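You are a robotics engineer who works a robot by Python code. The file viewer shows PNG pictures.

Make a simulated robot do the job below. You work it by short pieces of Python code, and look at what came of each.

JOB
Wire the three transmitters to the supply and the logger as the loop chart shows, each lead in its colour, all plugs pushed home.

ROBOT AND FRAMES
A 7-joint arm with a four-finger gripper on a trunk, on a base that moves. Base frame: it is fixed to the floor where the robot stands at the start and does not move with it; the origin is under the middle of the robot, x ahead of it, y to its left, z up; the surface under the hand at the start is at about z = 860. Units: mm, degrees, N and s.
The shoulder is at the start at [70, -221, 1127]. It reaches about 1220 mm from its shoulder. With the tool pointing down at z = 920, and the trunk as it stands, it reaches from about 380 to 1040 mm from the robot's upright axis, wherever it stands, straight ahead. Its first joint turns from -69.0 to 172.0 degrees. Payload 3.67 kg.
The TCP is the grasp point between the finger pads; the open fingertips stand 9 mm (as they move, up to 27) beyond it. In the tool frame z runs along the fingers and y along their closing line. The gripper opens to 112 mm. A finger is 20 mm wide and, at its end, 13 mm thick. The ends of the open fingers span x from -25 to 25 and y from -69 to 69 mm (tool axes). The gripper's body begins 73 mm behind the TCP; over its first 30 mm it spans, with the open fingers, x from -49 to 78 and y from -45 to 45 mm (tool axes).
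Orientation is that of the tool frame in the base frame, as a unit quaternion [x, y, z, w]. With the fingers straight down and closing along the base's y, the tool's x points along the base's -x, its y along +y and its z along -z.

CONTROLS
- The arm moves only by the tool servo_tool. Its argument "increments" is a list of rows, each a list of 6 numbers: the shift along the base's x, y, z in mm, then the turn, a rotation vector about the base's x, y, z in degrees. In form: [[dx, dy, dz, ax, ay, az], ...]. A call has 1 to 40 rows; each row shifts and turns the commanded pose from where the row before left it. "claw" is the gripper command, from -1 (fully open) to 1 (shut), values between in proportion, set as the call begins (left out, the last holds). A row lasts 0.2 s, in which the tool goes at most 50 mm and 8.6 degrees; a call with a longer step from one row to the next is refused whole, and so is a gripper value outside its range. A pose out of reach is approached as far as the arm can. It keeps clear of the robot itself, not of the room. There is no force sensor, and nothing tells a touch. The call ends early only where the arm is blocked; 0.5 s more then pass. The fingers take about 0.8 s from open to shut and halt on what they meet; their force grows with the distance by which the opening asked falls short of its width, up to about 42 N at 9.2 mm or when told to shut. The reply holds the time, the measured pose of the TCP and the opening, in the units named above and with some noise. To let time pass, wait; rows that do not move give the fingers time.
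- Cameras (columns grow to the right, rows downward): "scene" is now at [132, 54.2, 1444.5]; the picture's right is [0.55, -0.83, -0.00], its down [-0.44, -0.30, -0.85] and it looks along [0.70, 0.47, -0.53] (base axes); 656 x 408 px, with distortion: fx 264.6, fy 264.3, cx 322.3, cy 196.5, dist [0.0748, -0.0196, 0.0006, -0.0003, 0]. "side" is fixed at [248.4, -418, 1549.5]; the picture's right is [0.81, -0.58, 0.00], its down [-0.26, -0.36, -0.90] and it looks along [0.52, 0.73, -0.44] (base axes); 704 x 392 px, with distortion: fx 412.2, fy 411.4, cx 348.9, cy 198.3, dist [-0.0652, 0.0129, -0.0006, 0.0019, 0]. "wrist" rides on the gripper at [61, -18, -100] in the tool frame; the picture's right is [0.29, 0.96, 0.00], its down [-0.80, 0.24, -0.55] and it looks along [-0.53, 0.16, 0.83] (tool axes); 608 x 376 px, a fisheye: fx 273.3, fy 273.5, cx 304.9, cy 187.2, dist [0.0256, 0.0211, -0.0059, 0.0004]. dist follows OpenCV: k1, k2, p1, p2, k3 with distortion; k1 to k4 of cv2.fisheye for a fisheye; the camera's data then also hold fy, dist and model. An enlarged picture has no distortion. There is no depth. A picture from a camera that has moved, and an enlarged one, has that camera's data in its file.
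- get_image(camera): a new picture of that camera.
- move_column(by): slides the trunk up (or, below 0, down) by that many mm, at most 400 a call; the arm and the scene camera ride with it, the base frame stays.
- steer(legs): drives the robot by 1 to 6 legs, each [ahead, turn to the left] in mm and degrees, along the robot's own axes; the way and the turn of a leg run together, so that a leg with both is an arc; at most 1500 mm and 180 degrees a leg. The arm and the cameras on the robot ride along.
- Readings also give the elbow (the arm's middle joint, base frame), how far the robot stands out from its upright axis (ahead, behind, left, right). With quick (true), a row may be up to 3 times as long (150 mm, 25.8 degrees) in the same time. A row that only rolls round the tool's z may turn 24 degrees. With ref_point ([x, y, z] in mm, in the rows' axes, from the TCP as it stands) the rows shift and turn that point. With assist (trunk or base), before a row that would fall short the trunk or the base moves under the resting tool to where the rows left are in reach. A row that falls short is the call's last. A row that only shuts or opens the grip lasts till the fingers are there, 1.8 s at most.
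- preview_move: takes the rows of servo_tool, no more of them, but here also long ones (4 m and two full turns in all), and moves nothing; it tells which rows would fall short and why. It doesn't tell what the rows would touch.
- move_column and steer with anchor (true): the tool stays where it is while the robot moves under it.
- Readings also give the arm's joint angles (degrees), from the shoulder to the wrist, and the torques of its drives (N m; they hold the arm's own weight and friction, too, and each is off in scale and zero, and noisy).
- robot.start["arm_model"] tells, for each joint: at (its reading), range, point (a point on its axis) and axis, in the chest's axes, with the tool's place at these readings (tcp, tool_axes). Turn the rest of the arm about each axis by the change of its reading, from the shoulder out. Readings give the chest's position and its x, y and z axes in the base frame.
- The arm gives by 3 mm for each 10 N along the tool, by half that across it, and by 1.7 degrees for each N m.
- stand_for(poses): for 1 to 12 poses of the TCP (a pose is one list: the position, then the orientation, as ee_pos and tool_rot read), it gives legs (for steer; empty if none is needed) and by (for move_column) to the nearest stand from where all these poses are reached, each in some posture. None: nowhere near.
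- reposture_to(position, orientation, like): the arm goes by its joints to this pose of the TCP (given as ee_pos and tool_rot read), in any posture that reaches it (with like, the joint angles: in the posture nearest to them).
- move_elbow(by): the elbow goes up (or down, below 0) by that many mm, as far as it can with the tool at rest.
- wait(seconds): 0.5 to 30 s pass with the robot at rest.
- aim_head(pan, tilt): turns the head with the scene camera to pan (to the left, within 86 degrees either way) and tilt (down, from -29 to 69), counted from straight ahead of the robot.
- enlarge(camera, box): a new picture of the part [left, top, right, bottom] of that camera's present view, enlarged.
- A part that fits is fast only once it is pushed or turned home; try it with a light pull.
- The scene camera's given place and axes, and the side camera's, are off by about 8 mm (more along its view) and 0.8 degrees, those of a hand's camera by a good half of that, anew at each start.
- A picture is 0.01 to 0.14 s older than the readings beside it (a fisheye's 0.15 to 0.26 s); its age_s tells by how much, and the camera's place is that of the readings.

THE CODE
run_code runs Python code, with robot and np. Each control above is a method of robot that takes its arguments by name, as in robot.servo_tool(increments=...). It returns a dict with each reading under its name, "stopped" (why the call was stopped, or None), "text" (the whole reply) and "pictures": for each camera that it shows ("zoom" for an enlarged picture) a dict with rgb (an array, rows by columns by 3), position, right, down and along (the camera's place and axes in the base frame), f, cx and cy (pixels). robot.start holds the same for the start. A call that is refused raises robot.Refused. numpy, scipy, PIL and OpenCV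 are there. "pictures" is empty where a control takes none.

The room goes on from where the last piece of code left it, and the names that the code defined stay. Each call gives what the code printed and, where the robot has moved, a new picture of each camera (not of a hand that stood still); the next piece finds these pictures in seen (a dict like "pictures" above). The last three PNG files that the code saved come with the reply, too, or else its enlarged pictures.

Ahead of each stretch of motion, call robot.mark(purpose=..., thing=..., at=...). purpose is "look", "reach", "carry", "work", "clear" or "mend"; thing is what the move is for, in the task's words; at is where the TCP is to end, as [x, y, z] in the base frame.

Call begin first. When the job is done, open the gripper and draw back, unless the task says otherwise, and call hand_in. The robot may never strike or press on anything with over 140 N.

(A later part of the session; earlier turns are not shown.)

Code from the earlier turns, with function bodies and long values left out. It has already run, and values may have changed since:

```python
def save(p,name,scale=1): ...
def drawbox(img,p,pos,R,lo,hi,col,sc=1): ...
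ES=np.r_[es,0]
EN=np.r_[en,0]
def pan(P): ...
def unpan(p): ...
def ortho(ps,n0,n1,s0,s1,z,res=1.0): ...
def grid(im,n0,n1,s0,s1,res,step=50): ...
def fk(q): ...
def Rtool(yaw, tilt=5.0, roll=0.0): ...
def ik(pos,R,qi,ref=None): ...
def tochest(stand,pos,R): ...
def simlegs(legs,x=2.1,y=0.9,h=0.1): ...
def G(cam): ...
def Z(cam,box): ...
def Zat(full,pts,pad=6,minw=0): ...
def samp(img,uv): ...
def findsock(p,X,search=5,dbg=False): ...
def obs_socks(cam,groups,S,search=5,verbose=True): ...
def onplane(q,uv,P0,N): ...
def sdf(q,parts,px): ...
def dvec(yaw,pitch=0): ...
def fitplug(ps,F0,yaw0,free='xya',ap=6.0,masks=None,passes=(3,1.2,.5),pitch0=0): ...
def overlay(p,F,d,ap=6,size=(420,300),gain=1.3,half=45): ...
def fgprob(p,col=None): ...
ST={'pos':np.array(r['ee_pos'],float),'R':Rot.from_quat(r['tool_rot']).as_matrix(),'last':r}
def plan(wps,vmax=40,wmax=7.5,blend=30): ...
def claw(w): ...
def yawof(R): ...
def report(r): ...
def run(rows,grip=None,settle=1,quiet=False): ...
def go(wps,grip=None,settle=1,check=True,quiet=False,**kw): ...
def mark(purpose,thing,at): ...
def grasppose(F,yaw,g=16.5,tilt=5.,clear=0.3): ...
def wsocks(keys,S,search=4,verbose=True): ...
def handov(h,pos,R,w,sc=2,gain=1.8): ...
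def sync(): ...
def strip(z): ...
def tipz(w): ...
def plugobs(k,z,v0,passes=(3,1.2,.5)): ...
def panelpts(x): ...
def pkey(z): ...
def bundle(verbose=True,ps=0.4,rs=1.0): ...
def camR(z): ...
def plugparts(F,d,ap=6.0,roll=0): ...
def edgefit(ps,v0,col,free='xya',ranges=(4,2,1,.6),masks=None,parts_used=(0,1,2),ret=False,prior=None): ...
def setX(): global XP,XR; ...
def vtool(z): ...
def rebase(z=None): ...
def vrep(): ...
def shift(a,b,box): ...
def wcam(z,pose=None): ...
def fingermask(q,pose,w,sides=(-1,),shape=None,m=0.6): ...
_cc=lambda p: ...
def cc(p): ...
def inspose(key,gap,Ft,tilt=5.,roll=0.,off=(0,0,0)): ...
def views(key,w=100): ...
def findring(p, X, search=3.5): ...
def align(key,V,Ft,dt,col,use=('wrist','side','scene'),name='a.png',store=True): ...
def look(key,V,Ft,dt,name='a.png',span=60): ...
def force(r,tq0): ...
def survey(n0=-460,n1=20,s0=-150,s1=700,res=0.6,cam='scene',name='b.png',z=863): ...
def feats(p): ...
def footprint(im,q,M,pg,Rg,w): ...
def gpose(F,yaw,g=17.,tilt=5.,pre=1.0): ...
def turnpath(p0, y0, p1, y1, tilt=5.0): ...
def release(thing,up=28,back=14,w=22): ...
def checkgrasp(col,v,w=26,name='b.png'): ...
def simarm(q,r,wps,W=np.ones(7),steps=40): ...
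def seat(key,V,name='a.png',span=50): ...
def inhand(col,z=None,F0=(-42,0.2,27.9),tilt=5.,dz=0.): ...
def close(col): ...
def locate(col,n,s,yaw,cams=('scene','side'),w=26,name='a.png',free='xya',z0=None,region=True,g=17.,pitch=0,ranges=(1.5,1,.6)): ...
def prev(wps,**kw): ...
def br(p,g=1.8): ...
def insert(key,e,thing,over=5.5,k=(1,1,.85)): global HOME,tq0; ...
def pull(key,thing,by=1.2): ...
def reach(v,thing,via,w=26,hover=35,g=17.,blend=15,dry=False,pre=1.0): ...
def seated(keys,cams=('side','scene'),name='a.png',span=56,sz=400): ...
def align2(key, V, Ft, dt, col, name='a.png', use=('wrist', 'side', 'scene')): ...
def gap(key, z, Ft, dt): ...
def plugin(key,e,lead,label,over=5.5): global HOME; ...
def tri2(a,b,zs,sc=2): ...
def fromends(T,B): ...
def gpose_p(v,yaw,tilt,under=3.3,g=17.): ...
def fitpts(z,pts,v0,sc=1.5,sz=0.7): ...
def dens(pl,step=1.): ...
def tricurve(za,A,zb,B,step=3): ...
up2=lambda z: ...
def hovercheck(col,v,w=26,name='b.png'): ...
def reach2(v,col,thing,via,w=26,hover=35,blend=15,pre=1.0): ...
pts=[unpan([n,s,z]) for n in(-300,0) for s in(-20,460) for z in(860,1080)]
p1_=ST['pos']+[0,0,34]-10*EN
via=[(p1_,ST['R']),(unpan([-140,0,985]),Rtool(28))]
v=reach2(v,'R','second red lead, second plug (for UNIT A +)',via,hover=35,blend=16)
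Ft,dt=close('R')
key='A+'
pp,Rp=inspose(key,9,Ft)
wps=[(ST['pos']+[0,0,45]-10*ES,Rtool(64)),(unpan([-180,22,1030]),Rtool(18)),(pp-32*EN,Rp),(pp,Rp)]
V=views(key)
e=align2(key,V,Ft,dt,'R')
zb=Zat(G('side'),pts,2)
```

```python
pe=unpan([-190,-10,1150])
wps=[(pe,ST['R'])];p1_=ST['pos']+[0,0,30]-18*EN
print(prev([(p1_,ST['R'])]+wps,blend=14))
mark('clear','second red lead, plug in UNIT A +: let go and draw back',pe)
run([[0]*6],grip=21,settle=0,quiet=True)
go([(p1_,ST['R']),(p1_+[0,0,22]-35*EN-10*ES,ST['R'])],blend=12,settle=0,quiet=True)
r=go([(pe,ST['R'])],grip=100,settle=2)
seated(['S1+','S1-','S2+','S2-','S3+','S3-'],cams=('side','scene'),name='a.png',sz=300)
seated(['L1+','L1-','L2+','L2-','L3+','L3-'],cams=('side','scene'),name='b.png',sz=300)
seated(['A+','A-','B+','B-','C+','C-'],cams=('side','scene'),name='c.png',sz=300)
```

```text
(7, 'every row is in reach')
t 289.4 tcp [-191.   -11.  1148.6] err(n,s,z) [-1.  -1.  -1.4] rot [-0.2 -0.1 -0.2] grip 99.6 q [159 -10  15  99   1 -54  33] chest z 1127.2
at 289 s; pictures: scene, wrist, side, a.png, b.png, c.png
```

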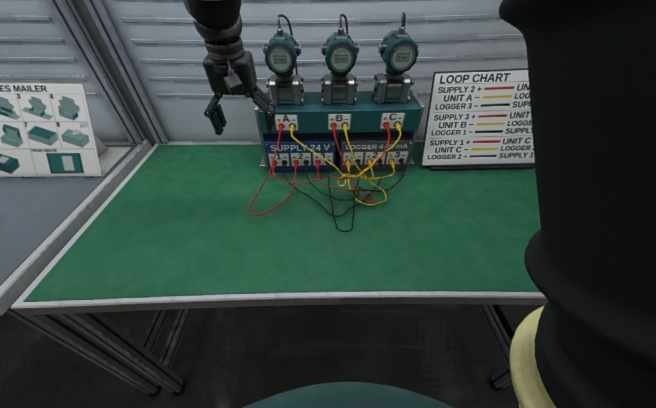

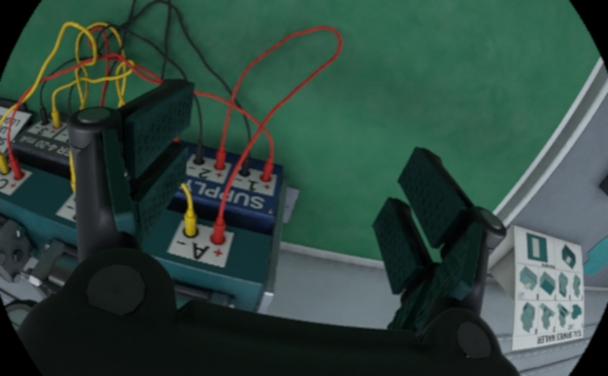

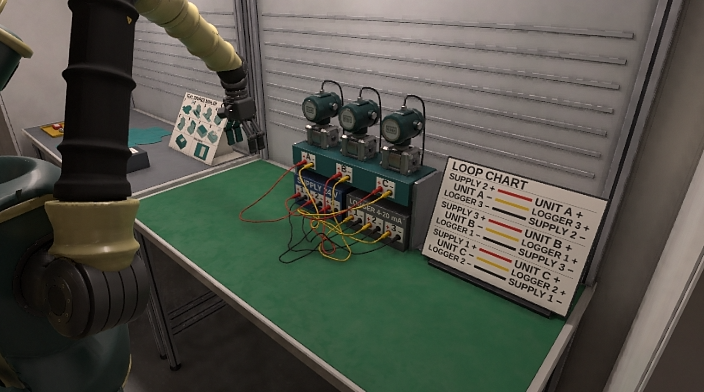

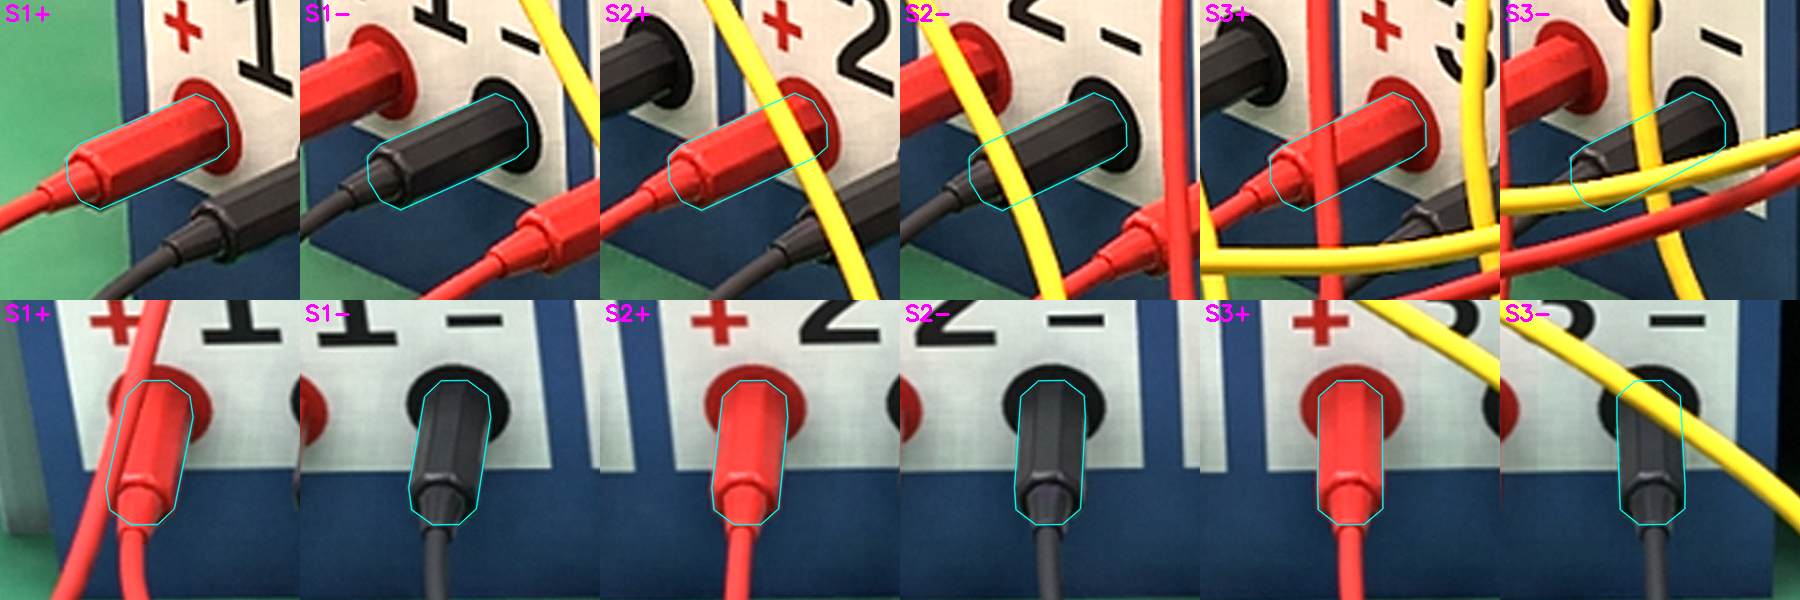

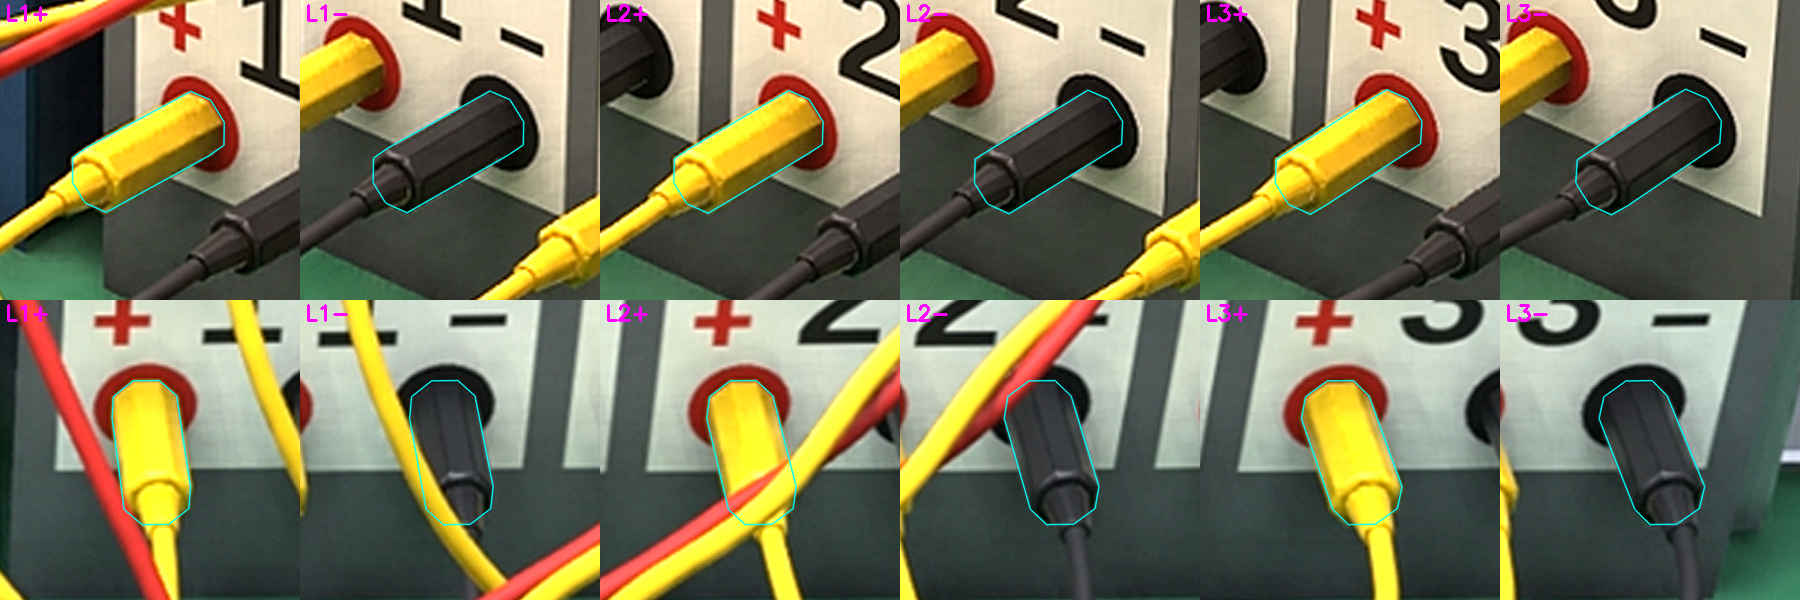

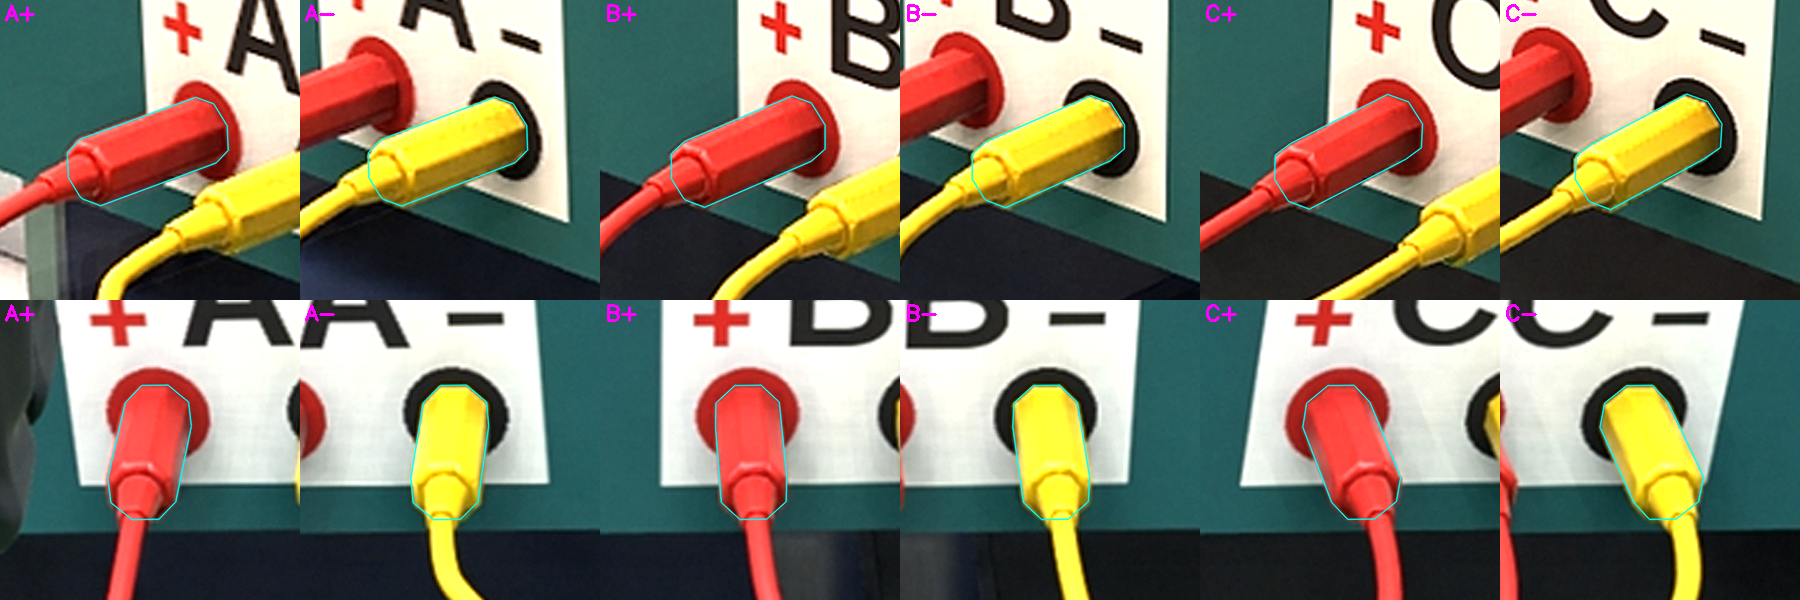

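```python
z1=Z('side',[420,150,620,320]);save(up2(z1),'a.png')
z2=Z('scene',[240,105,425,240]);save(up2(z2),'b.png')
z3=Z('side',[230,145,420,275]);save(up2(z3),'c.png')
```

```text
at 289 s; pictures: a.png, b.png, c.png
```

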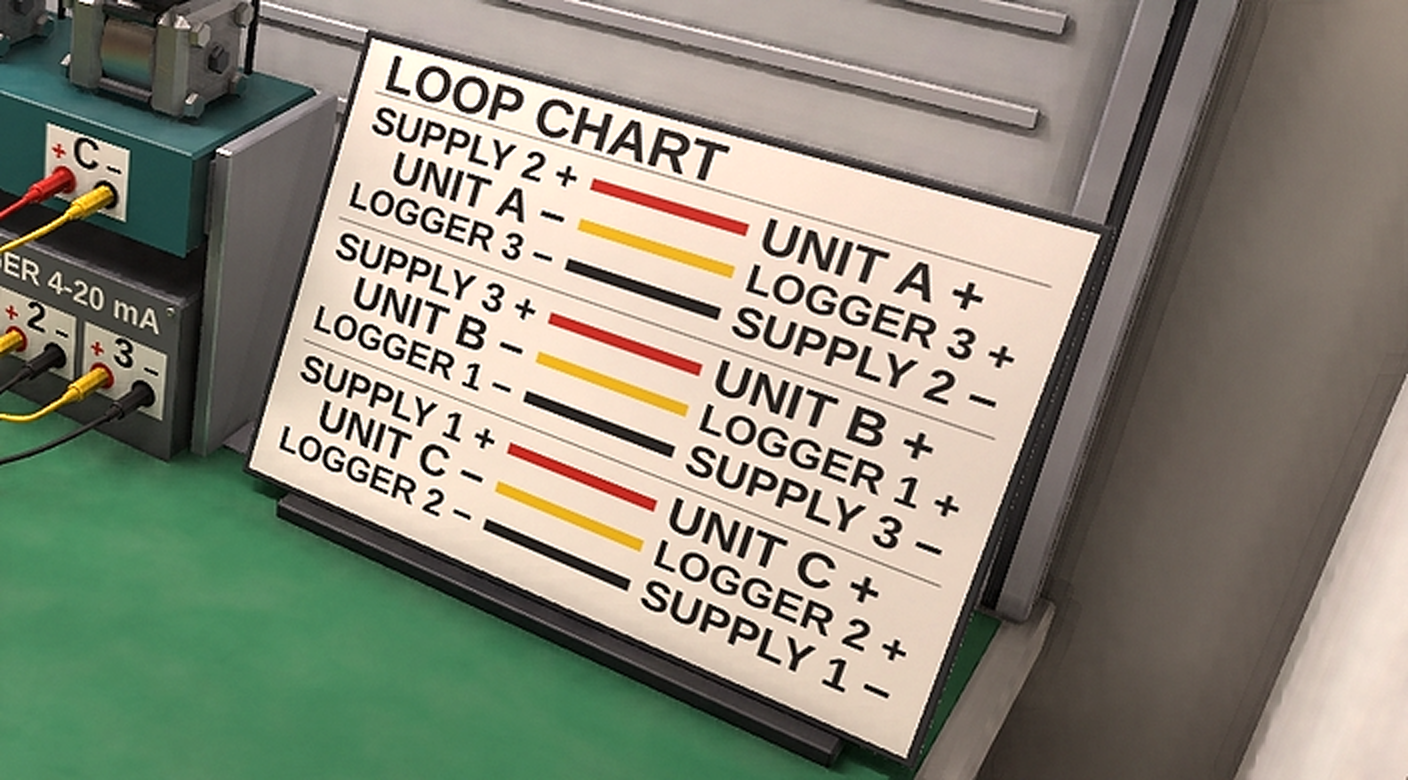

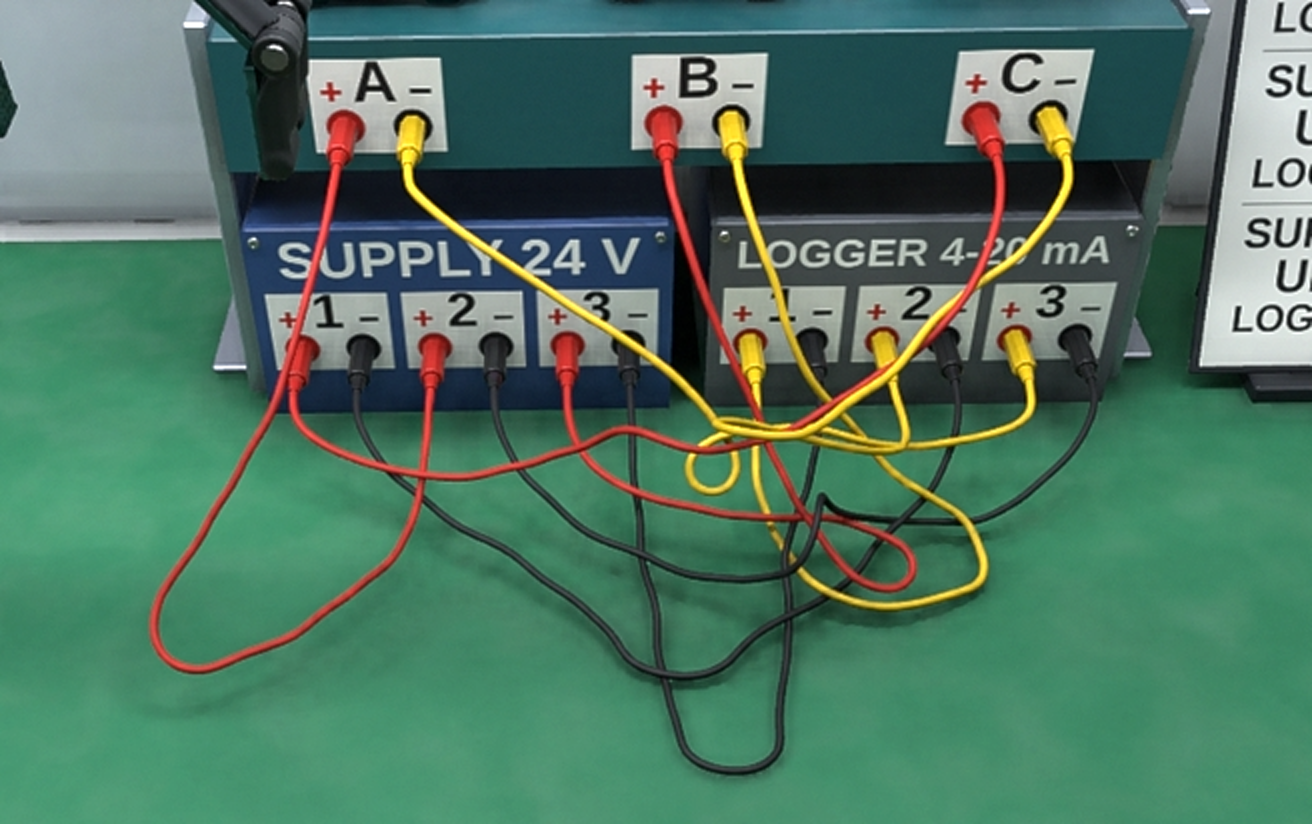

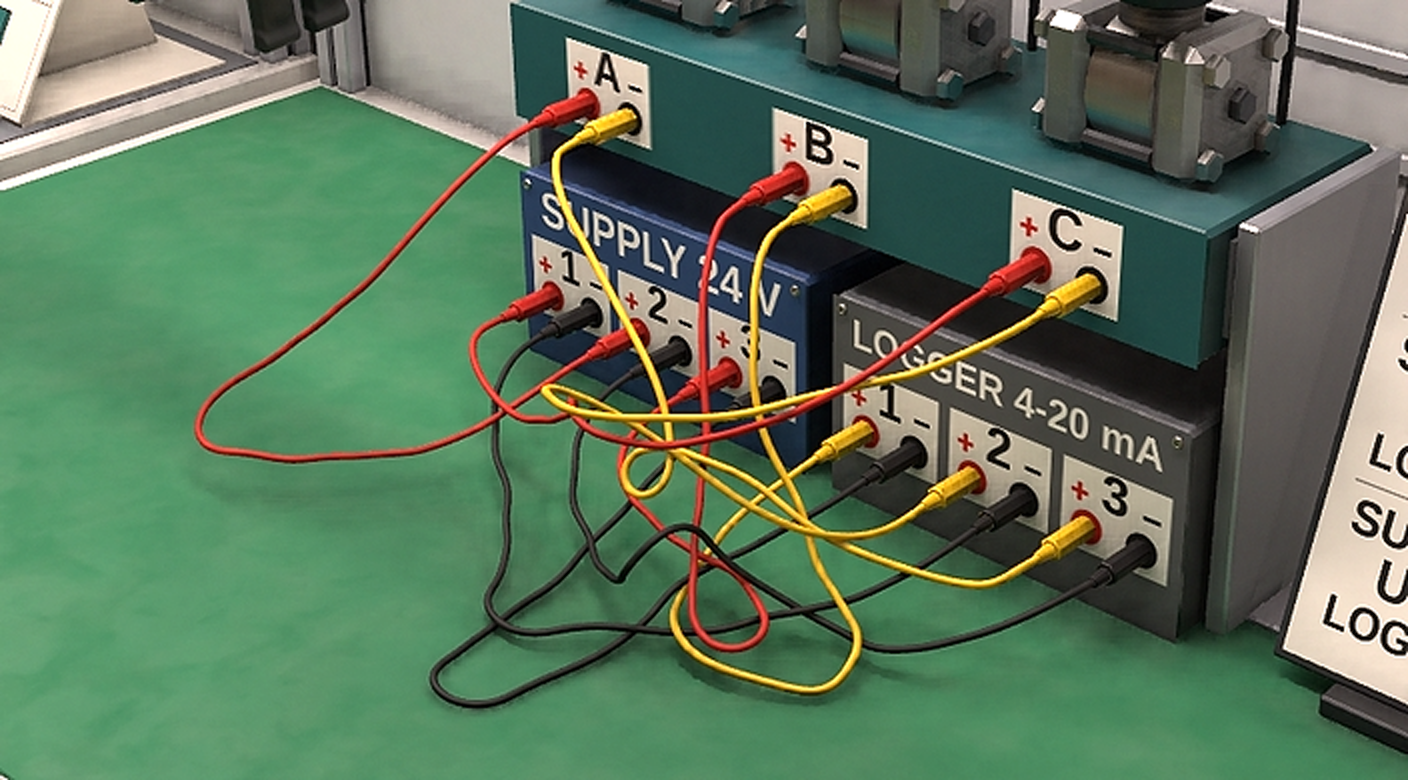

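Request:
hand_in()

```text
Handed in.
```

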